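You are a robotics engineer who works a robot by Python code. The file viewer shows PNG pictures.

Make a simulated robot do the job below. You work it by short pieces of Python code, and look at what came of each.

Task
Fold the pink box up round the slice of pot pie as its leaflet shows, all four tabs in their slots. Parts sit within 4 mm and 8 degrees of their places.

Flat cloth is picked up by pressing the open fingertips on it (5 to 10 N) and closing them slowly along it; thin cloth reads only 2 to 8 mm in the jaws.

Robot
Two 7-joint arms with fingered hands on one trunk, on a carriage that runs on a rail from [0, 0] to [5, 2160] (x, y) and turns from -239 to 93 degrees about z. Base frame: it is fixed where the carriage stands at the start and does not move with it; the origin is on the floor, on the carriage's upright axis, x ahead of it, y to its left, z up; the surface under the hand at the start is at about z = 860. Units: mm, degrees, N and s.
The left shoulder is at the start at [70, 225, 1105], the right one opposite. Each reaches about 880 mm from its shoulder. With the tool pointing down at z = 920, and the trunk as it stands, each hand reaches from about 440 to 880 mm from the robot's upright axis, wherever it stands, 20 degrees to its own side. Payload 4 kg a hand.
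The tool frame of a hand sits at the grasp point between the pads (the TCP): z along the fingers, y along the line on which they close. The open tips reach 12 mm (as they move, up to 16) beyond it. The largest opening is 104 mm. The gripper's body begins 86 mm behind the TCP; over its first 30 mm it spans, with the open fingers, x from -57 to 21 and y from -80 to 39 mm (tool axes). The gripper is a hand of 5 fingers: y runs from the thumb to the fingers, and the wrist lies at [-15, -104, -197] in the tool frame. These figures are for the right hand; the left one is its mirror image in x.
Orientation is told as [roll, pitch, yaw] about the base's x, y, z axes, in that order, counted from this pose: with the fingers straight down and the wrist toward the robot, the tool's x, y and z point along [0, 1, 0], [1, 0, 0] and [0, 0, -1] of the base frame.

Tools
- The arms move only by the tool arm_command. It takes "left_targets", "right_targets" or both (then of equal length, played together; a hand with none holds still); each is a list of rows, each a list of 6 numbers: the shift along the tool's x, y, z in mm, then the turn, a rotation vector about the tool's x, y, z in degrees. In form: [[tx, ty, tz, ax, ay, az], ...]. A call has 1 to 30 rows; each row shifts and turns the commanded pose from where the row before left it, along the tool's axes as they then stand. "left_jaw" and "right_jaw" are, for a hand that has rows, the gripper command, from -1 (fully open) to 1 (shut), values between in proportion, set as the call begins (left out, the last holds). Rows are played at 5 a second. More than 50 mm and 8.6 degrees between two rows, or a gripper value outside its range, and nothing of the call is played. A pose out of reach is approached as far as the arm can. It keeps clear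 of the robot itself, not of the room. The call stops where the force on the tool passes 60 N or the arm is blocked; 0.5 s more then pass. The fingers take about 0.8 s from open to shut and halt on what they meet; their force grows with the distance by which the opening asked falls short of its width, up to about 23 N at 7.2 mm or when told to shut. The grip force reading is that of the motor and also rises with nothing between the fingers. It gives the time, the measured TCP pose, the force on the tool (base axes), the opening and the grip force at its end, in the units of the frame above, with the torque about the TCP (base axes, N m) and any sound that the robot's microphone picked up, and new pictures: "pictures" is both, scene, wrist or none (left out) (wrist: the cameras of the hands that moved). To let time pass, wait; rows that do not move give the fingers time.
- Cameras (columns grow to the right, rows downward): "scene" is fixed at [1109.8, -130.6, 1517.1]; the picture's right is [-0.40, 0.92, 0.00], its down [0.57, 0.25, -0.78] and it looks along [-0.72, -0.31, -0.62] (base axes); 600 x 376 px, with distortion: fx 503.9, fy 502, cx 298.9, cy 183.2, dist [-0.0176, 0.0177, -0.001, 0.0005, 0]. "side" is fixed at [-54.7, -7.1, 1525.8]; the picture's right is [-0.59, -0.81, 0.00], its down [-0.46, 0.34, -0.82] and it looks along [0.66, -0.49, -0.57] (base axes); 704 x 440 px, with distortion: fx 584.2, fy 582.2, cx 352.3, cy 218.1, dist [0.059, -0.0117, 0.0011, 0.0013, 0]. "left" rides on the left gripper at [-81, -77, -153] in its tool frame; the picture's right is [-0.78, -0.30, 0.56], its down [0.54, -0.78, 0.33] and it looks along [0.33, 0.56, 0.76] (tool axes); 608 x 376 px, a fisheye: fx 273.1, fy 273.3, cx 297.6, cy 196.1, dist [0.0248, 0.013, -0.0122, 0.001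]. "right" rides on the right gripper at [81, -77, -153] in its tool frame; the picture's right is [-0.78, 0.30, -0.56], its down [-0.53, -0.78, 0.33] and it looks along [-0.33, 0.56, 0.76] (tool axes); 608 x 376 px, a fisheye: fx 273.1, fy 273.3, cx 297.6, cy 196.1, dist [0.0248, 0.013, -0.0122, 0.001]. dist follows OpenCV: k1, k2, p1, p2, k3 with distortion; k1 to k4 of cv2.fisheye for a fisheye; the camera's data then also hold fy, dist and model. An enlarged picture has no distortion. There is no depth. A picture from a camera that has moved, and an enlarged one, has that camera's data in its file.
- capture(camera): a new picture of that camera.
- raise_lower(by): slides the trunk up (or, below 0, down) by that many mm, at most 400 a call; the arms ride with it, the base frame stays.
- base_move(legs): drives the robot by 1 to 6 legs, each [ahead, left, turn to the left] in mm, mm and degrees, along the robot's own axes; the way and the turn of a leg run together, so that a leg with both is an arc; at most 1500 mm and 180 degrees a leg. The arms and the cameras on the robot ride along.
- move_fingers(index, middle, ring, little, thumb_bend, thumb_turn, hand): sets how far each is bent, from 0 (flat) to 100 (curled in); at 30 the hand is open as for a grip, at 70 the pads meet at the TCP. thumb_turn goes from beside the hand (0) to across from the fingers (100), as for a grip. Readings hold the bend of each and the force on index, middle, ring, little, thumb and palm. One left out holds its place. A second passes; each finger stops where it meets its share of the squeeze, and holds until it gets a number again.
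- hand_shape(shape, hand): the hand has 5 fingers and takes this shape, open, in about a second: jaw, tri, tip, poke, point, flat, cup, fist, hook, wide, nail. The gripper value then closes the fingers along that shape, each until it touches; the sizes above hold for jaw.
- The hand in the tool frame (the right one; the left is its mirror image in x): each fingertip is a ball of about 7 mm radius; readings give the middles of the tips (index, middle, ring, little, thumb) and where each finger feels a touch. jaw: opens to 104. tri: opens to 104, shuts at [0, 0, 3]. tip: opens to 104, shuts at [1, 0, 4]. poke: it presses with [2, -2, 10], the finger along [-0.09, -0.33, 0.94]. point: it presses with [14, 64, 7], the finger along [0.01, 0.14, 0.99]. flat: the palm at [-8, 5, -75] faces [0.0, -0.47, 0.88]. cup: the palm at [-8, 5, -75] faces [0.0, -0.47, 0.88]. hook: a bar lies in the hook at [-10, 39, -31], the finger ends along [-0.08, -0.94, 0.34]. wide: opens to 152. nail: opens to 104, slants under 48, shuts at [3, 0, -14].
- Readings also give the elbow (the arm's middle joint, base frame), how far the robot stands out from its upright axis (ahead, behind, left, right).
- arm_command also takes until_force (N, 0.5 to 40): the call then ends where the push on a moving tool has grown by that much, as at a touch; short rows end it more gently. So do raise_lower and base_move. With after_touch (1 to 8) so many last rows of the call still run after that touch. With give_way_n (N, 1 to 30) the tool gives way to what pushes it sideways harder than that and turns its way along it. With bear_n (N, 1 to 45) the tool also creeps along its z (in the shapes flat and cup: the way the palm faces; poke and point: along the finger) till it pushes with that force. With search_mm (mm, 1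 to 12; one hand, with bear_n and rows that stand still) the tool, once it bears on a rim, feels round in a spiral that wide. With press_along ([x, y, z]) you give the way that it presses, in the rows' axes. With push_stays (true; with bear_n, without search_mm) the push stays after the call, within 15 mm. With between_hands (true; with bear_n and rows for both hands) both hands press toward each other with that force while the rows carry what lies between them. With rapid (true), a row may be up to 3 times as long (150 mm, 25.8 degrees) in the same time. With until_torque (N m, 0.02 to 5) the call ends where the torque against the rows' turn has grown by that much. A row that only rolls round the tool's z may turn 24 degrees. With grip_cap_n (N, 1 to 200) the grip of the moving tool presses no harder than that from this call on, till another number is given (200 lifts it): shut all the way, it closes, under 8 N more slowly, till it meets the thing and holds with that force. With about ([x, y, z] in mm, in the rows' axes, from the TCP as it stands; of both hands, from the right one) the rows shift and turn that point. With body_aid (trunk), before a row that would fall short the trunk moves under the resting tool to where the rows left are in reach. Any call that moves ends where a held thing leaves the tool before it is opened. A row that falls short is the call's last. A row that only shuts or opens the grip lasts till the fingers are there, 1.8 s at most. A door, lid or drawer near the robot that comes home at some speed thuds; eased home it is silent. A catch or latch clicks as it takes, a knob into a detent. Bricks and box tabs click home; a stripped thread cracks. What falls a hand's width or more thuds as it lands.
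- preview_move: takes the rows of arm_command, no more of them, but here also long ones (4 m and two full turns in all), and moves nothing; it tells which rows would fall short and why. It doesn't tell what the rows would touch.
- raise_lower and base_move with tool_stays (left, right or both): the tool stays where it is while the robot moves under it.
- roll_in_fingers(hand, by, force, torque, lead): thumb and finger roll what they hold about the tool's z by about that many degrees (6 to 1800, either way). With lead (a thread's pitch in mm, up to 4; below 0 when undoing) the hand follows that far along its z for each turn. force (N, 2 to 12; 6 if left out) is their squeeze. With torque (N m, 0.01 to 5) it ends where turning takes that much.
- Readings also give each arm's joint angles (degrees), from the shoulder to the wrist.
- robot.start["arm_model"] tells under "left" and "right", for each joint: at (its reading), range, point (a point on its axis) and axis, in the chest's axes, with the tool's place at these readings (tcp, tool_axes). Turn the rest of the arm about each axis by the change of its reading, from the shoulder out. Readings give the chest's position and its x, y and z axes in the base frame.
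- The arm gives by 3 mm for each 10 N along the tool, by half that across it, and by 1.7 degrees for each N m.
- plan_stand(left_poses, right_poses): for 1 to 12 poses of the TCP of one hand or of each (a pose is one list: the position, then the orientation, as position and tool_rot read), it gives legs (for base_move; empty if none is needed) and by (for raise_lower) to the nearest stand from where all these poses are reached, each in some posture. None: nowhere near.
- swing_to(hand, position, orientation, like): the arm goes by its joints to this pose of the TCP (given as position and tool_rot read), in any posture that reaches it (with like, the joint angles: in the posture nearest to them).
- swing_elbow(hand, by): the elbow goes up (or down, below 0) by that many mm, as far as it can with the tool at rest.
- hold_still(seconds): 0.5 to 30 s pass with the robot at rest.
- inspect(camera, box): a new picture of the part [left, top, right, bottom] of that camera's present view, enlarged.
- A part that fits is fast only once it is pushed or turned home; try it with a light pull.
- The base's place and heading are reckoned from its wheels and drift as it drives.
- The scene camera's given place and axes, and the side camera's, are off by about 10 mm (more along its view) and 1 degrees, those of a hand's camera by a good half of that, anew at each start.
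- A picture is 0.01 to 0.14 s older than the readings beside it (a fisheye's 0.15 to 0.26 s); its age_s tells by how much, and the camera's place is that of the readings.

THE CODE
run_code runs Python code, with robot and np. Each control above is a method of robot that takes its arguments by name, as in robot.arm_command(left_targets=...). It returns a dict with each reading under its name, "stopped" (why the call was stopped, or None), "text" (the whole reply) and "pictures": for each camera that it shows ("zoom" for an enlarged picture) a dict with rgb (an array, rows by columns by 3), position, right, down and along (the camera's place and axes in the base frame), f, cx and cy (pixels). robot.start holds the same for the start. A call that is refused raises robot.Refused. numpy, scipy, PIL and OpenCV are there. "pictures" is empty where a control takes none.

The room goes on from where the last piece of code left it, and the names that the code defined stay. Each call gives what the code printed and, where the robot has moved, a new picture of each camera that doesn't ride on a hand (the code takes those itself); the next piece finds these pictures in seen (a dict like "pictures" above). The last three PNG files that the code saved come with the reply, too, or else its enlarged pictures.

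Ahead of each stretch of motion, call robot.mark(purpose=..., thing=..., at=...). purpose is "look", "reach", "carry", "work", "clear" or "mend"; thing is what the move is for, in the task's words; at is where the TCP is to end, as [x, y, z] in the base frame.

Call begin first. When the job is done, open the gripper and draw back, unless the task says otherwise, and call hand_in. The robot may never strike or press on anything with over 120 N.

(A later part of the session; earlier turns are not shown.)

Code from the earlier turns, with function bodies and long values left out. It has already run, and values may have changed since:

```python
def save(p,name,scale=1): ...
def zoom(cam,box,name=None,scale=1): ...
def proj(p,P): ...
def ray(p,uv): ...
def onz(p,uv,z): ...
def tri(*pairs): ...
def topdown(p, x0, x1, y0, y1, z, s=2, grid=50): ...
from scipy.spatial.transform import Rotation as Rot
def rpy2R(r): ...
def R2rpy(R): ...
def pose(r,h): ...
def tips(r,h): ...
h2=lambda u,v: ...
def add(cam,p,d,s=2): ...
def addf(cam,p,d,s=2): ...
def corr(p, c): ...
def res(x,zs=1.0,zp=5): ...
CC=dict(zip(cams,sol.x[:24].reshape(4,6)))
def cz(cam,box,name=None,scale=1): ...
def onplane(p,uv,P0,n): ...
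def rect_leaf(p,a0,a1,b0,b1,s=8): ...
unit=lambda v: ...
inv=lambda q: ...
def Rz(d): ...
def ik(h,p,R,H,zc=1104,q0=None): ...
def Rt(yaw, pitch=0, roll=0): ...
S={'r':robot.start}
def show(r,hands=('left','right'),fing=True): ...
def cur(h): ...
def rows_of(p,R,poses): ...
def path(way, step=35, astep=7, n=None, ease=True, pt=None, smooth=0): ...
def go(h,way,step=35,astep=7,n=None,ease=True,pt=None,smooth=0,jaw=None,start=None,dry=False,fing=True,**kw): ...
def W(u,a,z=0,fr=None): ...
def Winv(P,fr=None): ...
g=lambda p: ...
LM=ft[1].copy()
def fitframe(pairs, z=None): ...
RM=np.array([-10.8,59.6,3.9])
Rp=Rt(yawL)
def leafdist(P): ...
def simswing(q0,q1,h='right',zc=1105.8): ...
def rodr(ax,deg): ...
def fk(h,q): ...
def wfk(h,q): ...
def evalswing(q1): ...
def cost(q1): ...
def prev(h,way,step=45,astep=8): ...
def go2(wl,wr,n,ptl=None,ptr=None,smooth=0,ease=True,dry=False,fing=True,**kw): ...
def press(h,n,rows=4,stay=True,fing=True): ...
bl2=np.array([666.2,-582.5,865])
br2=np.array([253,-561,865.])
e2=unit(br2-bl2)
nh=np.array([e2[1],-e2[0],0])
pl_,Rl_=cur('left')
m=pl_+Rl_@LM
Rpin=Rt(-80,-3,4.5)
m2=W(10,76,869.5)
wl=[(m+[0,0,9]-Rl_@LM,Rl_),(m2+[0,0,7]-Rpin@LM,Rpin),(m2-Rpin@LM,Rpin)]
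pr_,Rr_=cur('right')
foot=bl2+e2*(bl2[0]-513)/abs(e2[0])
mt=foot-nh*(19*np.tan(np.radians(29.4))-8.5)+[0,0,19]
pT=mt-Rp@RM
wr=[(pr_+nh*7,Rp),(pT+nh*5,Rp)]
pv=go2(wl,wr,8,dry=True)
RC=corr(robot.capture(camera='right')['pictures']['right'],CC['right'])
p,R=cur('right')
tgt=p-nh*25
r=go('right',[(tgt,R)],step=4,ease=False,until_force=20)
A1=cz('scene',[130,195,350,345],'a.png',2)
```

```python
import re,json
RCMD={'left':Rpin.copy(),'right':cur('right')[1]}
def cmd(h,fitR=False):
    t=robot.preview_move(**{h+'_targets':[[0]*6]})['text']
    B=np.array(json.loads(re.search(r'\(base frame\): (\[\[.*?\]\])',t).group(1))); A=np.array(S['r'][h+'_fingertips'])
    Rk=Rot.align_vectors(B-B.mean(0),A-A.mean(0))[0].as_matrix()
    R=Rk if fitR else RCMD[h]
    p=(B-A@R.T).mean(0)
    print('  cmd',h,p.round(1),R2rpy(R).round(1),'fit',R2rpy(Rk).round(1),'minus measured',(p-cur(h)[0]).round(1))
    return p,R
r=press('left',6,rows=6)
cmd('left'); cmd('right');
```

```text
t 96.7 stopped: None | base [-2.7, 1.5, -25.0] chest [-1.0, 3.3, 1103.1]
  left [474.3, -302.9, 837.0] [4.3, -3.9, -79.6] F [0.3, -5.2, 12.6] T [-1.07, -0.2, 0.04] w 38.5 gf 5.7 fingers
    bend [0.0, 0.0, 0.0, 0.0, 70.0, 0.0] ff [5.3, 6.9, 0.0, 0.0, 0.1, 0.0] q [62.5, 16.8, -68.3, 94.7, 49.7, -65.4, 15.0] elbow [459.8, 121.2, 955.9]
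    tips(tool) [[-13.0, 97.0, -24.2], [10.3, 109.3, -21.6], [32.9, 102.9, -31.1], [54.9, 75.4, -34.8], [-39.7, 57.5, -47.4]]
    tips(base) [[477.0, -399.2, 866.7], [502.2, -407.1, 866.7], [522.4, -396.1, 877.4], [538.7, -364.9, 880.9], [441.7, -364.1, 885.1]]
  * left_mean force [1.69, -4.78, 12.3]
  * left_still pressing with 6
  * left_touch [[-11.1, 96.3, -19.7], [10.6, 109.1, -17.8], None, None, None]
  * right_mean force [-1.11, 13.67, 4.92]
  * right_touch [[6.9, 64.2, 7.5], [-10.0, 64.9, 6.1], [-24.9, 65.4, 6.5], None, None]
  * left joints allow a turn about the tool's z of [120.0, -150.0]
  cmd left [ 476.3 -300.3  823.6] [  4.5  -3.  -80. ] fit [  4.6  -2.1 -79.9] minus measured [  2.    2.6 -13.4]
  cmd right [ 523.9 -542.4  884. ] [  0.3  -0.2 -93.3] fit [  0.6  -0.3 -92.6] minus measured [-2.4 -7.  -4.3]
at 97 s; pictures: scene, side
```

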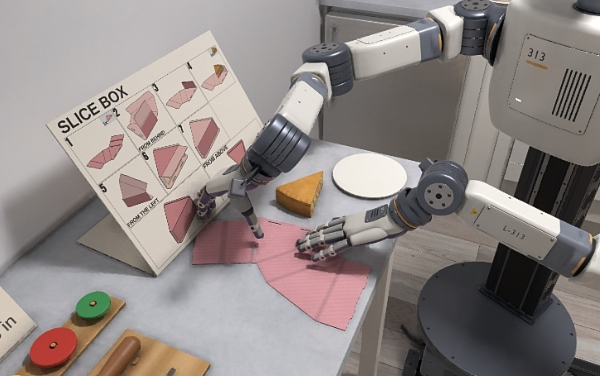

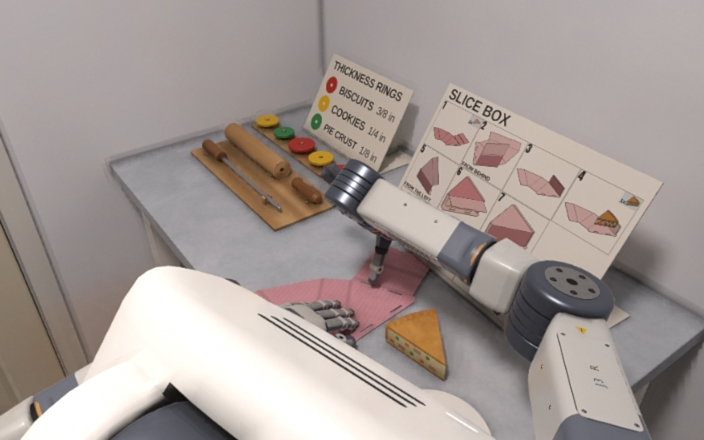

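```python
A2=cz('scene',[150,215,250,285],'a.png',2)
A1=cz('scene',[130,195,350,345],'b.png',2)
r=robot.hold_still(seconds=0.5); show(r)
```

```text
t 97.2 stopped: None | base [-2.7, 1.5, -25.0] chest [-0.7, 3.1, 1103.0]
  left [473.6, -301.5, 835.1] [4.2, -3.5, -79.8] F [0.6, -3.6, 8.7] T [-0.78, -0.03, -0.01] w 39.8 gf 4.0 fingers
    bend [0.0, 0.0, 0.0, 0.0, 70.0, 0.0] ff [8.4, 0.3, 0.0, 0.0, 0.0, 0.0] q [62.6, 16.8, -68.4, 94.8, 50.2, -65.8, 14.7] elbow [462.6, 127.1, 959.4]
    tips(tool) [[-9.6, 97.8, -26.1], [10.7, 110.7, -25.1], [32.9, 102.9, -31.1], [54.9, 75.4, -34.8], [-39.7, 57.5, -47.4]]
    tips(base) [[479.3, -398.1, 866.4], [501.6, -407.1, 867.6], [521.5, -395.2, 874.7], [537.9, -364.0, 878.4], [440.9, -362.9, 882.9]]
  right [525.8, -537.2, 889.4] [0.3, -0.4, -93.5] F [-0.5, 11.7, 4.5] T [-0.31, 0.15, -0.21] w 100.3 gf 0.0 jaw
    bend [34.0, 31.0, 30.0, 30.0, 30.0, 97.0] ff [0.0, 10.3, 2.1, 0.0, 0.0, 0.0] q [81.2, 24.8, -76.6, 62.8, 41.5, -102.9, 99.3] elbow [200.4, -480.5, 1058.8]
    tips(tool) [[7.1, 54.2, 3.9], [-10.4, 56.5, 3.8], [-26.9, 59.0, -0.1], [-42.8, 56.9, -18.8], [0.8, -59.2, 1.6]]
    tips(base) [[529.6, -591.8, 885.9], [512.0, -593.0, 885.9], [495.3, -594.4, 889.8], [479.5, -591.2, 908.4], [530.2, -478.2, 887.4]]
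  * left_mean force [0.35, -4.08, 10.47]
  * left_still pressing with 6
  * left_touch [[-10.5, 97.4, -22.1], [10.9, 111.5, -19.0], None, None, None]
  * right_mean force [-0.43, 11.41, 5.23]
  * right_touch [None, [-8.5, 63.8, 6.2], [-24.9, 64.4, 5.8], None, None]
at 97 s; pictures: scene, side, a.png, b.png
```

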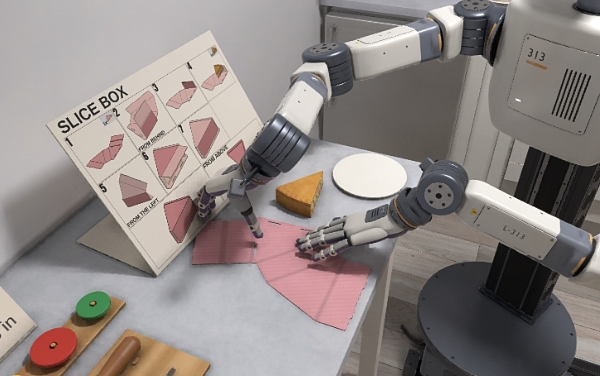

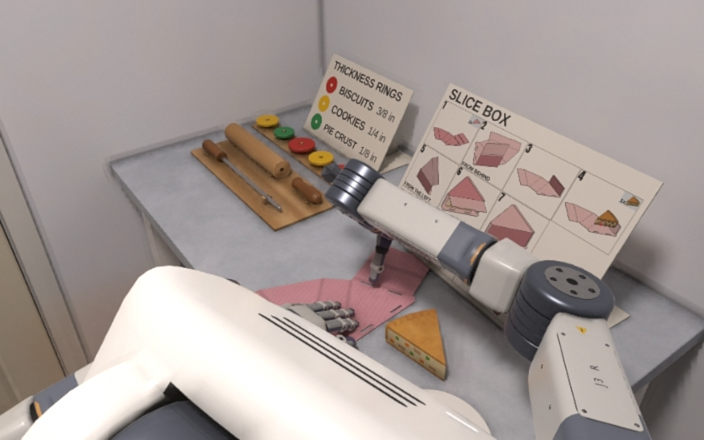

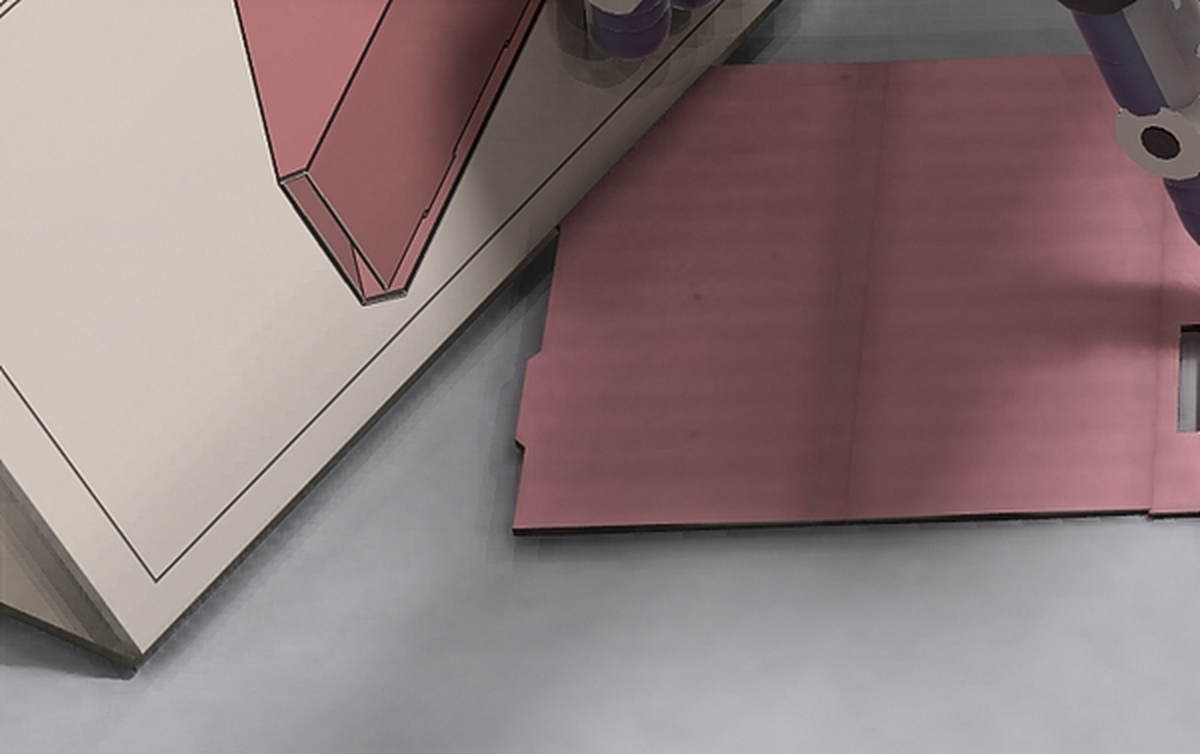

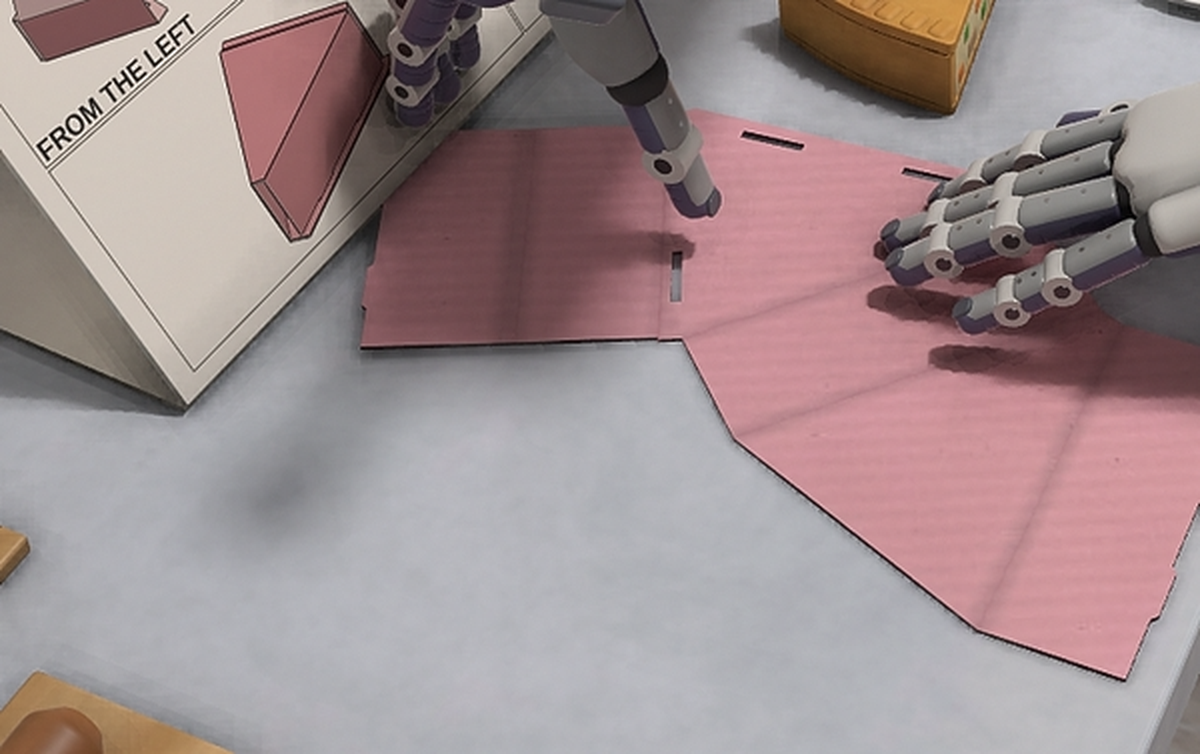

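```python
FR=fitframe({k:onz(A1,h2(*uv),863.1) for k,uv in dict(B2=(682,340),W1=(735,438),L1=(979,630),F1=(1126,677),S1=(676.5,276),S3=(772,140.5)).items()})
bl2=onz(A1,h2(188,406),865); ee=onz(A1,h2(545,40),865); e2=unit(ee-bl2); nh=np.array([e2[1],-e2[0],0]); print('leaf',bl2,e2,'overlap',-(W(-55,-103.5,865)-bl2)@nh)
RI=np.array([6,58.6,3.5])
it=W(2,-95,868.0); print(it,'index before edge',(it-bl2)@nh)
Rq=Rt(-88,7); pq=it-Rq@RI
print([Winv(pq+Rq@t).round(1) for t in np.array(S['r']['right_fingertips'])],[((pq+Rq@t-bl2)@nh).round(1) for t in np.array(S['r']['right_fingertips'])])
st=cmd('right'); p,R=st
robot.mark(purpose='mend',thing='pink box blank',at=pq.round().tolist())
r=go('right',[(p+nh*22+[3,0,2],R),(pq+[0,0,12],Rq),(pq+[0,0,3],Rq)],start=st,n=7,pt=RI,smooth=1); RCMD['right']=Rq
r=press('right',16,rows=8)
A2=cz('scene',[150,215,250,285],'a.png',2)
```

```text
frame [ 527.66 -492.52] 26.71 res [1.1 0.3 0.3 0.6 0.2 1. ]
leaf [ 669.17 -599.2   865.  ] [-1.    0.07  0.  ] overlap 20.66466264031018
[ 572.15 -576.48  868.  ] index before edge 15.800356612108386
[array([  4.8, -91.4, 868.1]), array([-12. , -86.2, 868. ]), array([-28.2, -82. , 871.5]), array([-42.8, -75.5, 890.3]), array([ 46.1,  13.2, 884.2])] [np.float64(20.3), np.float64(16.2), np.float64(11.5), np.float64(9.6), np.float64(131.3)]
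  cmd right [ 523.8 -542.4  883.8] [  0.3  -0.2 -93.3] fit [ -0.3  -0.1 -92.7] minus measured [-2.  -5.2 -5.6]
t 100.0 stopped: None | base [-2.7, 1.5, -25.0] chest [-2.5, 0.3, 1105.7]
  right [563.9, -519.7, 882.8] [-0.1, 7.1, -88.0] F [-0.1, -0.4, 2.5] T [-0.13, 0.0, -0.01] w 96.5 gf 0.1 jaw
    bend [31.0, 30.0, 30.0, 30.0, 30.0, 97.0] ff [0.1, 2.2, 0.0, 0.1, 0.0, 0.0] q [82.3, 18.6, -74.7, 50.4, 46.2, -96.2, 90.3] elbow [228.0, -452.6, 1067.8]
    tips(tool) [[5.8, 57.7, 2.7], [-11.5, 58.8, 4.2], [-26.8, 59.4, -0.5], [-42.8, 56.9, -18.8], [0.8, -59.2, 1.6]]
    tips(base) [[571.7, -576.4, 873.0], [554.4, -577.9, 871.4], [539.2, -579.6, 876.0], [523.2, -580.0, 894.5], [562.6, -460.8, 888.5]]
  * left_still pressing with 6
  * left_touch [[-12.4, 92.2, -16.1], [10.2, 106.1, -14.1], None, None, None]
  * right_touch [None, [-9.3, 61.6, 10.4], None, None, None]
  * right joints allow a turn about the tool's z of [20.0, -130.0]
t 102.1 stopped: None | base [-2.7, 1.5, -25.0] chest [-2.8, 3.0, 1105.7]
  right [564.5, -519.7, 881.8] [-0.1, 5.2, -88.0] F [0.7, 2.4, 16.2] T [-0.95, 0.1, 0.0] w 101.8 gf 0.0 jaw
    bend [31.0, 30.0, 30.0, 30.0, 30.0, 97.0] ff [0.0, 16.5, 0.0, 0.1, 0.0, 0.0] q [82.0, 18.2, -75.4, 50.4, 44.6, -96.0, 90.9] elbow [229.4, -450.0, 1065.8]
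    tips(tool) [[5.8, 57.7, 2.7], [-11.5, 58.8, 4.2], [-26.8, 59.4, -0.5], [-42.8, 56.9, -18.8], [0.1, -59.4, 2.1]]
    tips(base) [[572.3, -576.7, 873.9], [555.0, -578.2, 872.3], [539.8, -579.8, 877.0], [523.8, -579.5, 895.4], [562.5, -460.4, 885.1]]
  * left_mean force [0.05, -2.11, 5.79]
  * left_still pressing with 6
  * left_touch [[-10.1, 92.2, -14.7], [11.1, 105.2, -11.4], None, None, None]
  * right_mean force [0.43, 1.64, 12.52]
  * right_still pressing with 16
  * right_touch [None, [-9.3, 61.4, 10.9], None, None, None]
  * right joints allow a turn about the tool's z of [20.0, -130.0]
at 102 s; pictures: scene, side, a.png
```

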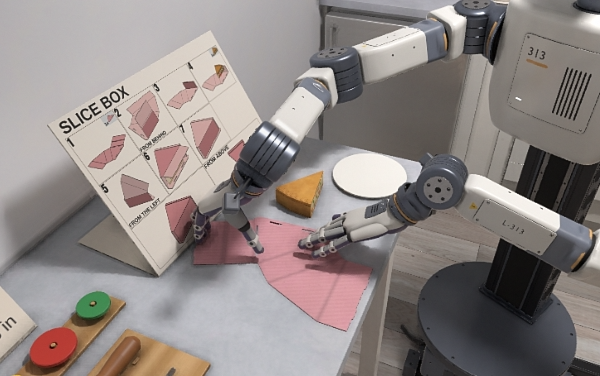

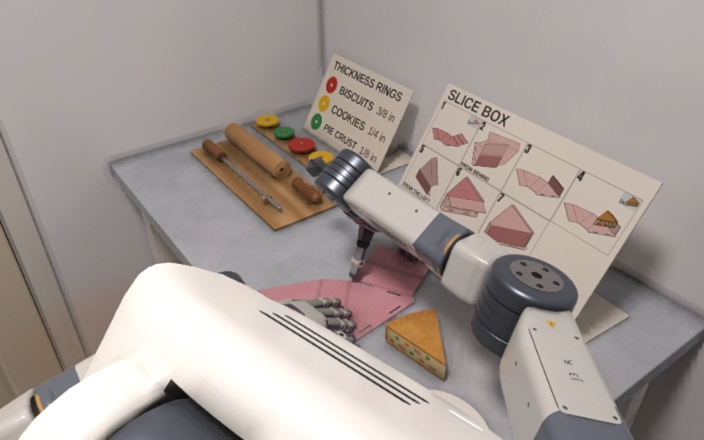

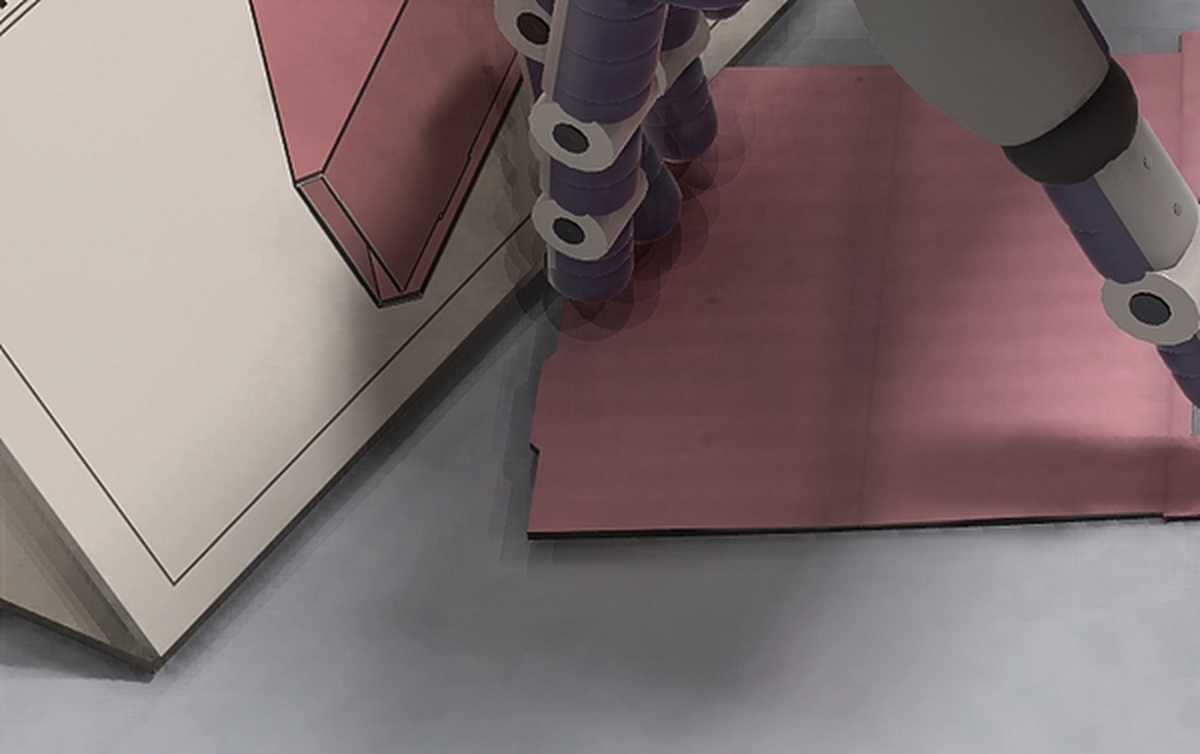

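```python
def zoomat(cam,P,half,name=None,scale=1,full=None):
    if full is None: full=corr(robot.capture(camera=cam)['pictures'][cam],CC[cam])
    uv=proj(full,[P])[0]; Hh,Ww=full['rgb'].shape[:2]
    hx,hy=(half,half) if cam in('left','right') else (half,half*Hh/Ww)
    cx=np.clip(uv[0],hx,Ww-hx); cy=np.clip(uv[1],hy,Hh-hy)
    return cz(cam,[int(cx-hx),int(cy-hy),int(cx+hx),int(cy+hy)],name,scale)
B1_=zoomat('right',W(50,-55,863),100,'a.png',2)
B2_=zoomat('left',W(-45,-85,863),35,'b.png',2)
B3_=zoomat('side',W(-45,-80,863),58,'c.png',2)
```

```text
at 102 s; pictures: a.png, b.png, c.png
```

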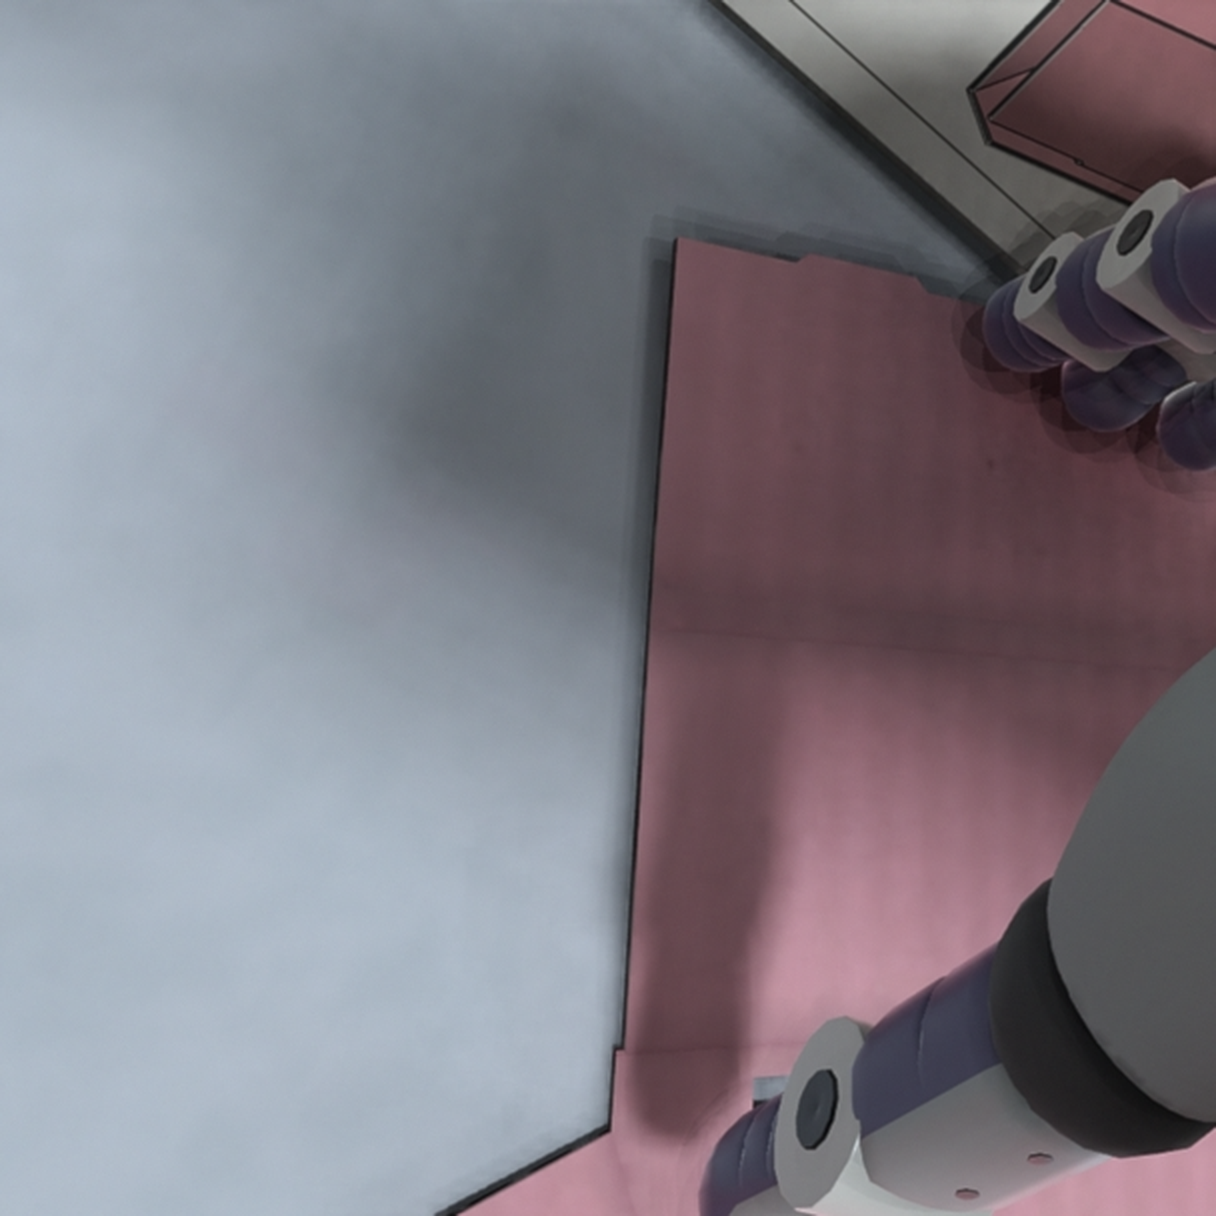

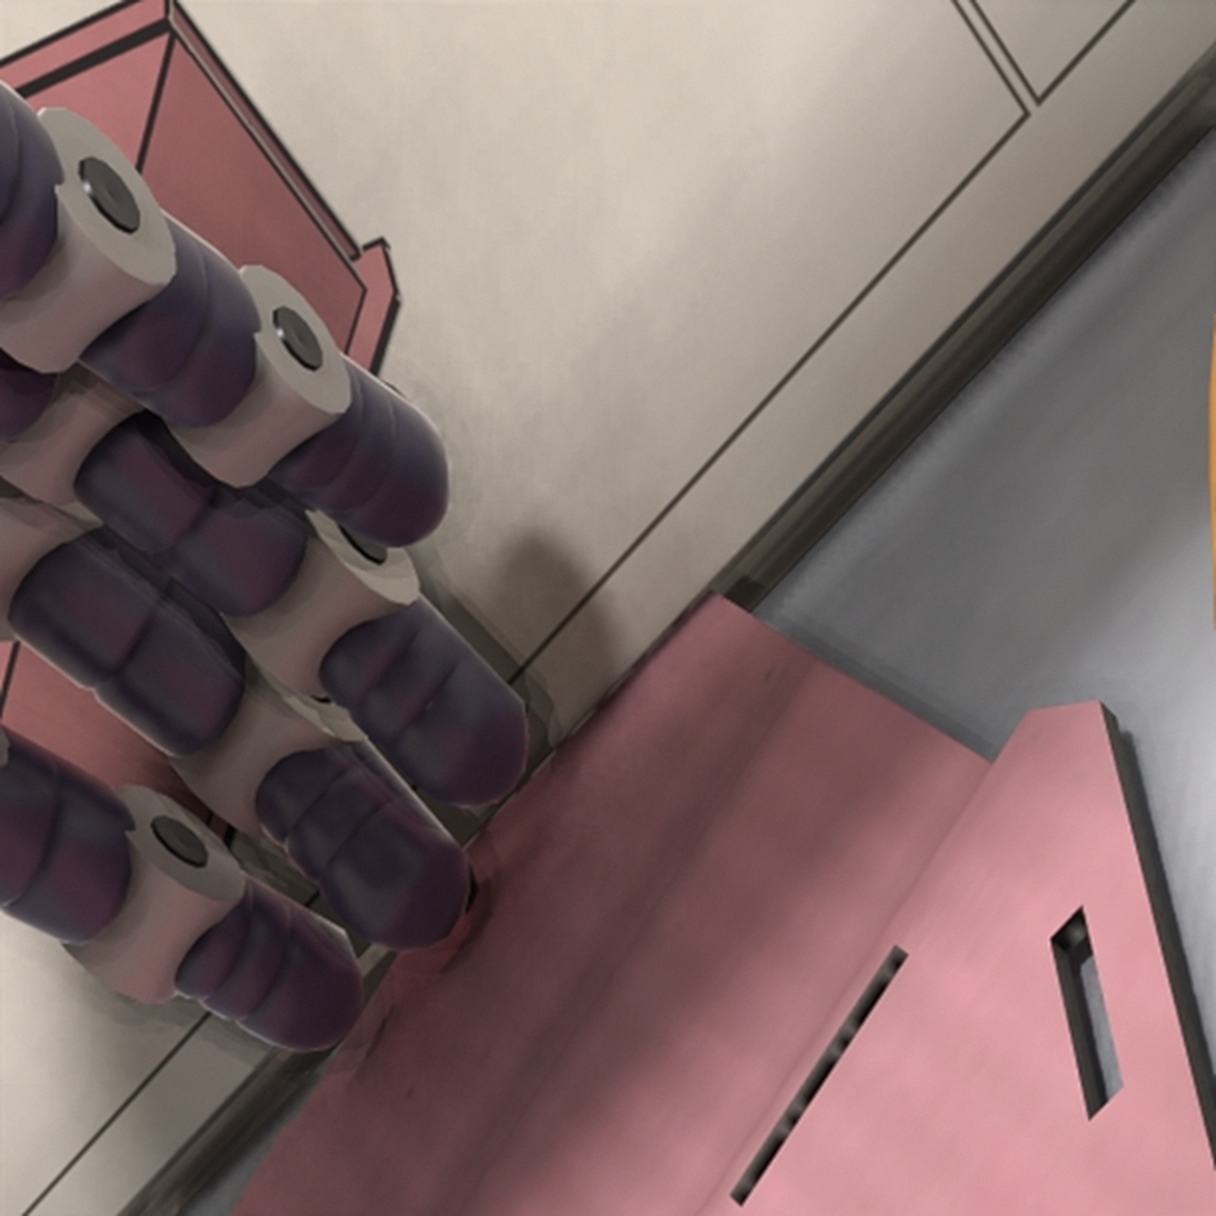

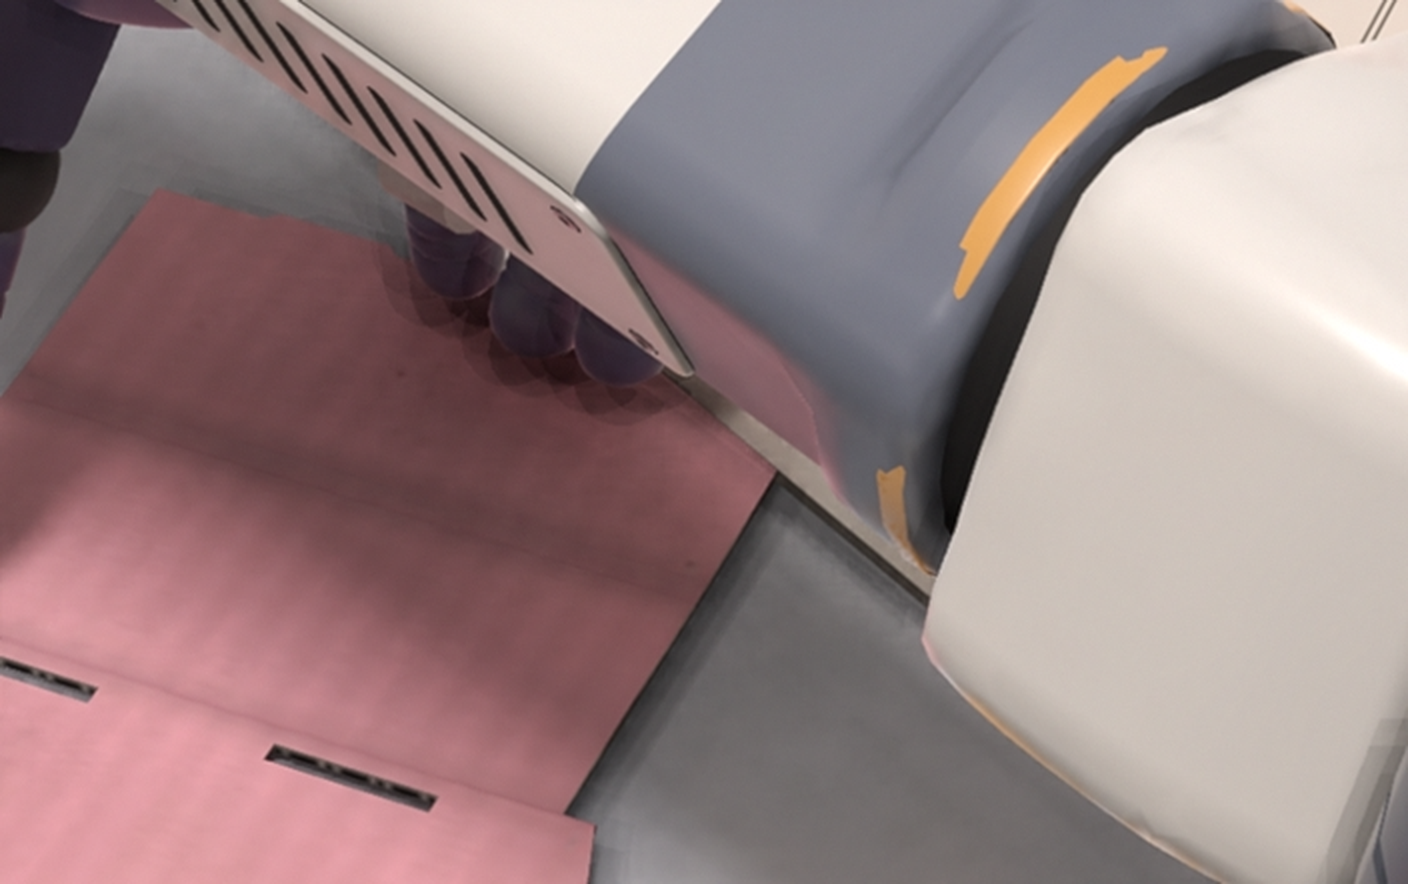

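```python
print('A1',tri((A2,h2(528,533)),(B1_,h2(678,238)),(B3_,h2(160,187))))
print('A1 scene+side',tri((A2,h2(528,533)),(B3_,h2(160,187))))
print('B1',tri((A2,h2(1165,514)),(B1_,h2(617,1050))),'A1 same pair',tri((A2,h2(528,533)),(B1_,h2(678,238))))
print('B3',tri((A2,h2(1180,35)),(B3_,h2(596,826))),tri((B2_,h2(1030,712)),(B3_,h2(596,826))))
print('entry',tri((A2,h2(722,67)),(B3_,h2(777,473))),tri((B2_,h2(714,591)),(B3_,h2(777,473))))
# thickness from the left camera: base edge at B4, leaflet foot bands
def vdrop(p,uv_top,uv_bot,z):
    P=onz(p,uv_top,z); zs=np.linspace(0,10,201); q=proj(p,P-np.outer(zs,[0,0,1])); return zs[np.argmin(np.linalg.norm(q-np.array(uv_bot),axis=1))],P
print('base edge',vdrop(B2_,h2(1101,702),h2(1122,733),863))
P=onz(B2_,h2(1100,180),865); print((proj(B2_,P-np.outer([0,1,2,3,4,5,6],[0,0,1]))*2+.5).round(0))
```

```text
A1 (array([ 620.81, -558.65,  863.61]), [0.8, 1.0, 0.5])
A1 scene+side (array([ 621.54, -558.69,  863.42]), [0.3, 0.3])
B1 (array([ 573.93, -466.82,  859.2 ]), [0.0, 0.0]) A1 same pair (array([ 619.42, -560.54,  860.37]), [0.2, 0.2])
B3 (array([ 473.11, -516.66,  863.26]), [0.2, 0.2]) (array([ 472.92, -515.71,  864.52]), [0.7, 0.7])
entry (array([ 513.33, -587.74,  863.73]), [0.5, 0.5]) (array([ 513.35, -586.36,  864.99]), [1.0, 1.0])
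base edge (np.float64(2.95), array([ 467.3 , -512.04,  863.  ]))
[[1100.  180.]
 [1108.  189.]
 [1116.  198.]
 [1124.  207.]
 [1131.  216.]
 [1139.  225.]
 [1147.  234.]]
at 102 s; pictures: none, as the robot has not moved
```

```python
def go2(wl,wr,n,ptl=None,ptr=None,smooth=0,ease=True,dry=False,fing=True,starts=None,**kw):
    a={}
    for i,(h,w,pt) in enumerate((('left',wl,ptl),('right',wr,ptr))):
        p,R=starts[i] if starts else cur(h); a[h+'_targets']=rows_of(p,R,path([(p,R)]+list(w),n=n,ease=ease,pt=pt,smooth=smooth))
    if dry:
        r=robot.preview_move(**a); print(r['text']); return r
    r=robot.arm_command(**a,**kw); show(r,fing=fing); RCMD['left']=wl[-1][1]; RCMD['right']=wr[-1][1]; return r
FR=fitframe({k:onz(A2,h2(*uv),z) for k,uv,z in (('A1',(528,533),863.6),('B1',(1165,514),863.1),('B3',(1180,35),863.1))})
PALM=np.array([8,5,-75.]); Rpalm=Rt(-105,-27)
ppalm=np.array([578,-318,863+9])-Rpalm@PALM
FLAT=np.array([[-11.7,96.4,-24.6],[10.3,106.2,-19.4],[32.2,96.7,-24.6],[54.9,75.4,-34.8],[-39.7,57.5,-47.4]])
print([Winv(ppalm+Rpalm@t).round() for t in FLAT],Winv(ppalm+Rpalm@PALM).round())
sl=cmd('left'); sr=cmd('right')
wl=[(sl[0]+[0,0,35],sl[1]),(ppalm+[0,0,30],Rpalm)]
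Rf=Rt(-93,0)
wr=[(sr[0]+[0,3,22],sr[1]),(np.array([548,-530,900.]),Rf)]
go2(wl,wr,9,ptl=FLAT[1],dry=True,starts=(sl,sr),smooth=1);
```

```text
frame [ 526.79 -489.96] 26.49 res [0.1 0.5 0.4]
[array([ 39.,  66., 869.]), array([ 48.,  43., 868.]), array([ 71.,  37., 869.]), array([104.,  39., 868.]), array([ 48., 118., 871.])] [123. 131. 872.]
  cmd left [ 476.3 -300.7  835.3] [  4.5  -3.  -80. ] fit [  5.   -1.  -79.8] minus measured [ 2.9 -0.7 -9.4]
  cmd right [ 564.  -519.2  871.2] [  0.   7. -88.] fit [ -0.1   7.4 -87.8] minus measured [ -0.5   0.5 -10.6]
every row is in reach
left fingertips at the last pose, as now bent (base frame): [[535.0, -414.0, 891.0], [553.0, -431.0, 895.0], [575.0, -429.0, 905.0], [603.0, -408.0, 897.0], [517.0, -364.0, 901.0]]
right fingertips at the last pose, as now bent (base frame): [[551.0, -588.0, 897.0], [534.0, -588.0, 896.0], [518.0, -588.0, 900.0], [502.0, -585.0, 919.0], [551.0, -470.0, 898.0]]
at 102 s; pictures: scene, side
```

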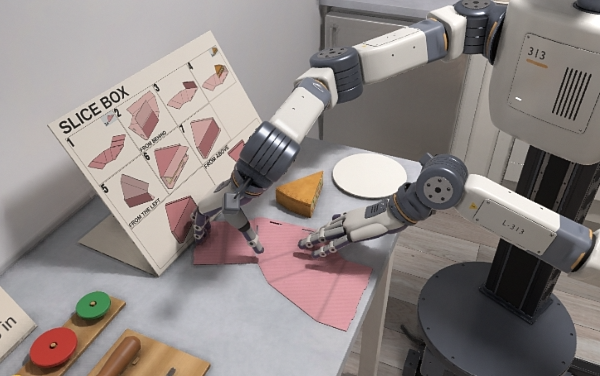

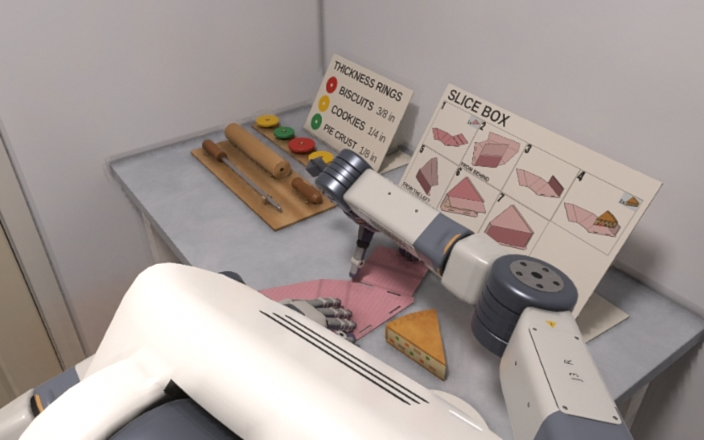

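```python
robot.mark(purpose='mend',thing='pink box blank',at=(ppalm+[0,0,30]).round().tolist())
r=go2(wl,wr,9,ptl=FLAT[1],starts=(sl,sr),smooth=1,fing=False)
r=robot.hand_shape(shape='flat',hand='left')
r=robot.hand_shape(shape='fist',hand='right')
A1=cz('scene',[170,170,430,333],'a.png',2)
B1_=zoomat('left',[545,-540,890],75,'b.png',2)
r=robot.hold_still(seconds=0.5); show(r)
```

```text
t 105.2 stopped: None | base [-2.7, 1.5, -25.0] chest [0.2, 0.3, 1106.2]
  left [561.8, -342.1, 835.6] [-1.0, -25.5, -103.9] F [0.4, -0.4, 0.5] T [0.01, 0.0, 0.0] w 38.4 gf 0.1 fingers
  right [548.4, -529.1, 899.9] [-0.4, 0.2, -93.1] F [0.1, -0.1, -0.3] T [-0.03, 0.0, 0.0] w 101.9 gf 0.1 jaw
  * left joints allow a turn about the tool's z of [30.0, -170.0]
  * right joints allow a turn about the tool's z of [30.0, -140.0]
t 109.6 stopped: None | base [-2.7, 1.5, -25.0] chest [0.2, 0.2, 1106.2]
  left [561.9, -342.3, 835.4] [-1.0, -25.5, -104.3] F [-0.1, -0.9, -0.7] T [0.02, -0.02, -0.01] w 95.9 gf 0.2 flat
    bend [0.0, 0.0, 0.0, 3.0, 70.0, 0.0] ff [0.1, 0.0, 0.0, 0.1, 0.0, 0.0] q [58.8, 9.6, -50.4, 56.8, 96.8, -57.2, -59.0] elbow [442.2, 88.9, 940.8]
    tips(tool) [[-11.4, 95.9, -23.6], [10.5, 108.3, -22.3], [33.0, 98.7, -23.8], [54.9, 72.6, -33.1], [-39.7, 57.5, -47.4]]
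    tips(base) [[532.4, -413.5, 898.2], [550.7, -430.5, 902.0], [574.7, -427.2, 898.8], [602.9, -406.1, 895.7], [516.5, -362.9, 903.6]]
  right [548.4, -529.2, 899.8] [-0.3, 0.1, -93.1] F [-0.3, -0.2, -0.6] T [0.02, 0.04, 0.0] w 0.1 gf 0.1 fist
    bend [100.0, 100.0, 100.0, 100.0, 86.0, 85.0] ff [0.1, 0.0, 0.0, 0.1, 0.1, 0.0] q [82.9, 20.1, -76.3, 55.9, 41.4, -102.3, 96.8] elbow [223.6, -460.7, 1068.9]
    tips(tool) [[4.9, -6.3, -57.8], [-10.4, -7.0, -56.6], [-25.2, -10.6, -62.9], [-37.4, -9.8, -67.1], [19.0, 17.6, -20.4]]
    tips(base) [[553.9, -523.3, 957.6], [538.7, -521.8, 956.5], [524.1, -517.4, 962.8], [511.9, -517.5, 967.1], [566.5, -547.8, 920.1]]
  * left_mean force [-0.07, 0.04, 0.05]
  * right_mean force [-0.01, 0.0, 0.45]
at 110 s; pictures: scene, side, a.png, b.png
```

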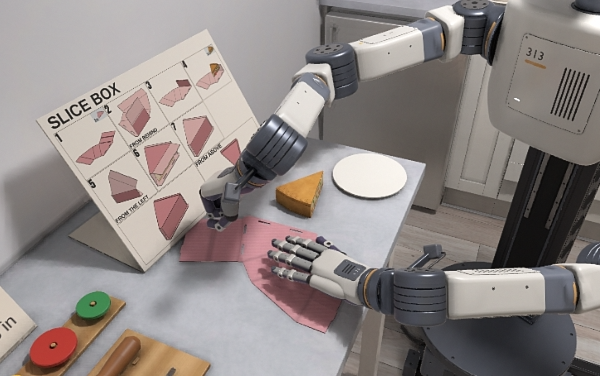

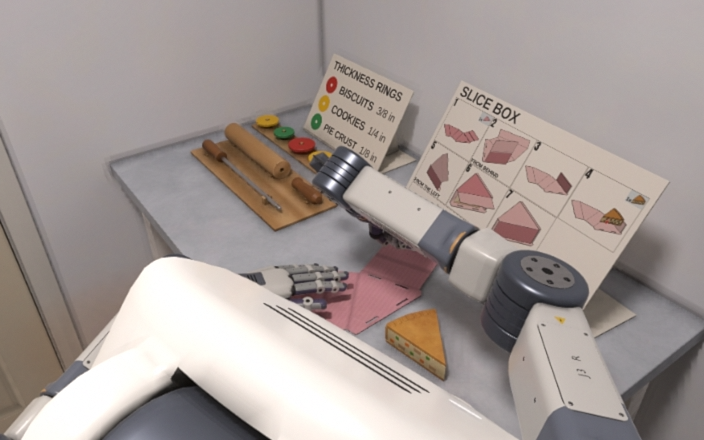

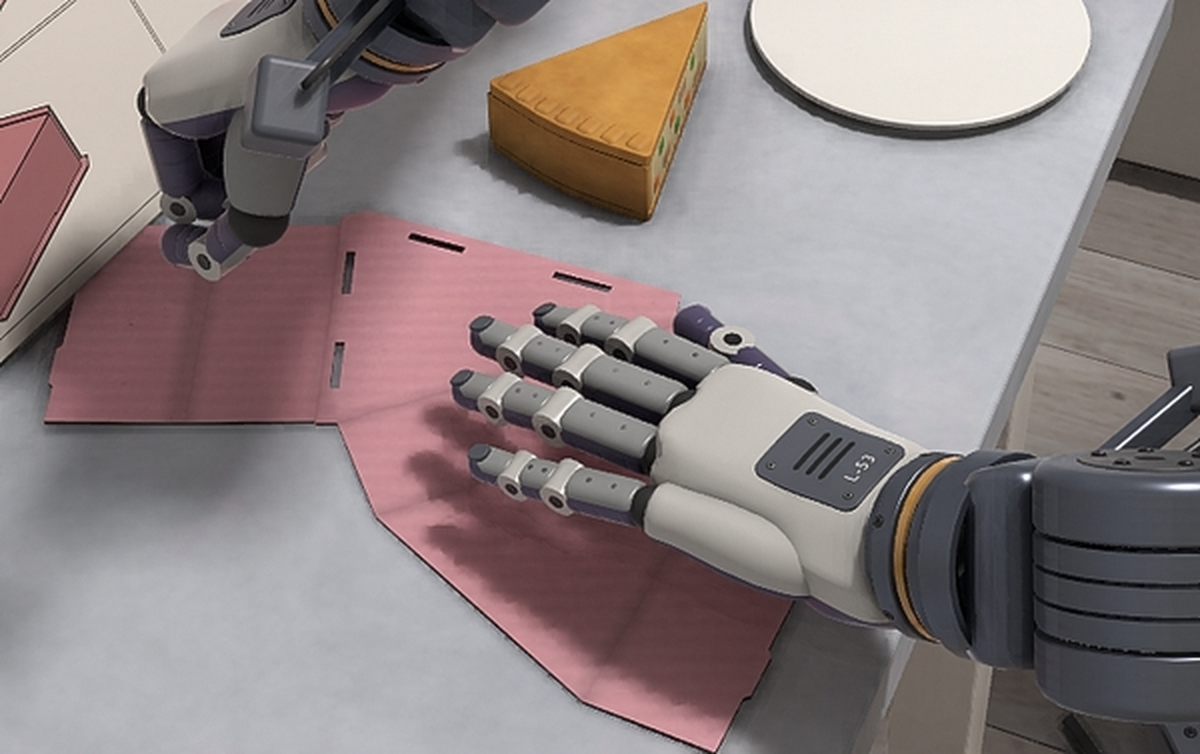

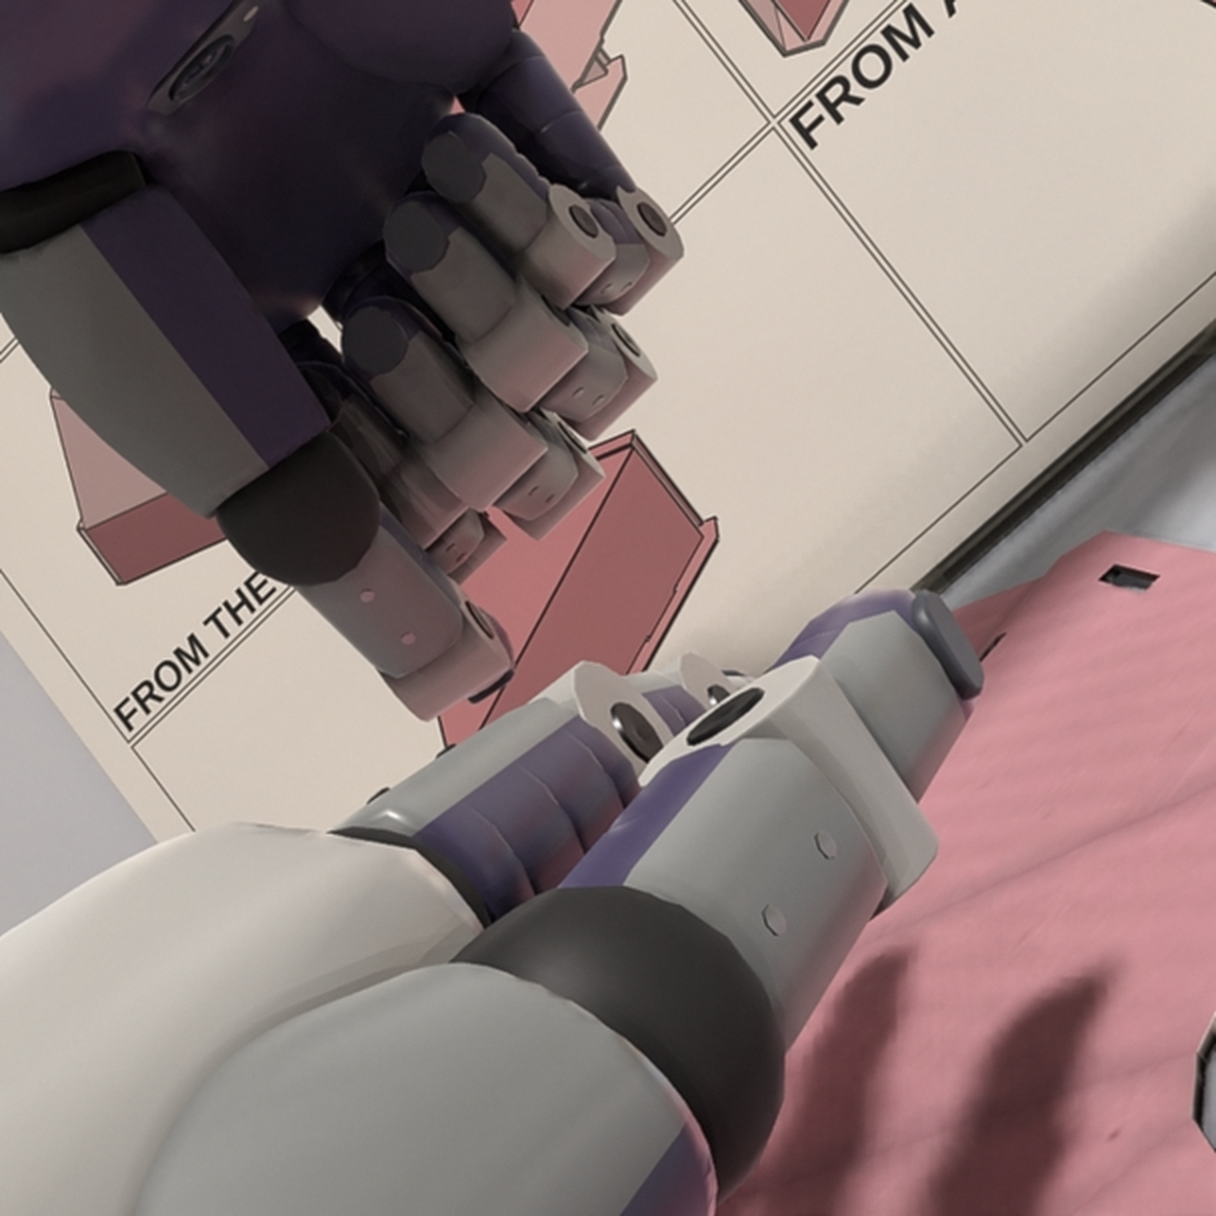

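```python
FR=fitframe({k:onz(A1,h2(*uv),863.1) for k,uv in dict(A1=(45,422),B2=(336,424),B4=(366,211),W1=(378,517),L1=(582,700),F1=(715,751),S1=(337,365),S2=(348.5,272.5),S3=(436.5,243),S4=(582.5,281.5)).items()})
LS3=cz('scene',[20,10,300,290],'a.png',2)
```

```text
frame [ 533.17 -513.36] 23.92 res [0.4 1.4 0.9 1.3 0.5 0.5 0.1 0.4 0.9 0.4]
at 112 s; pictures: a.png
```

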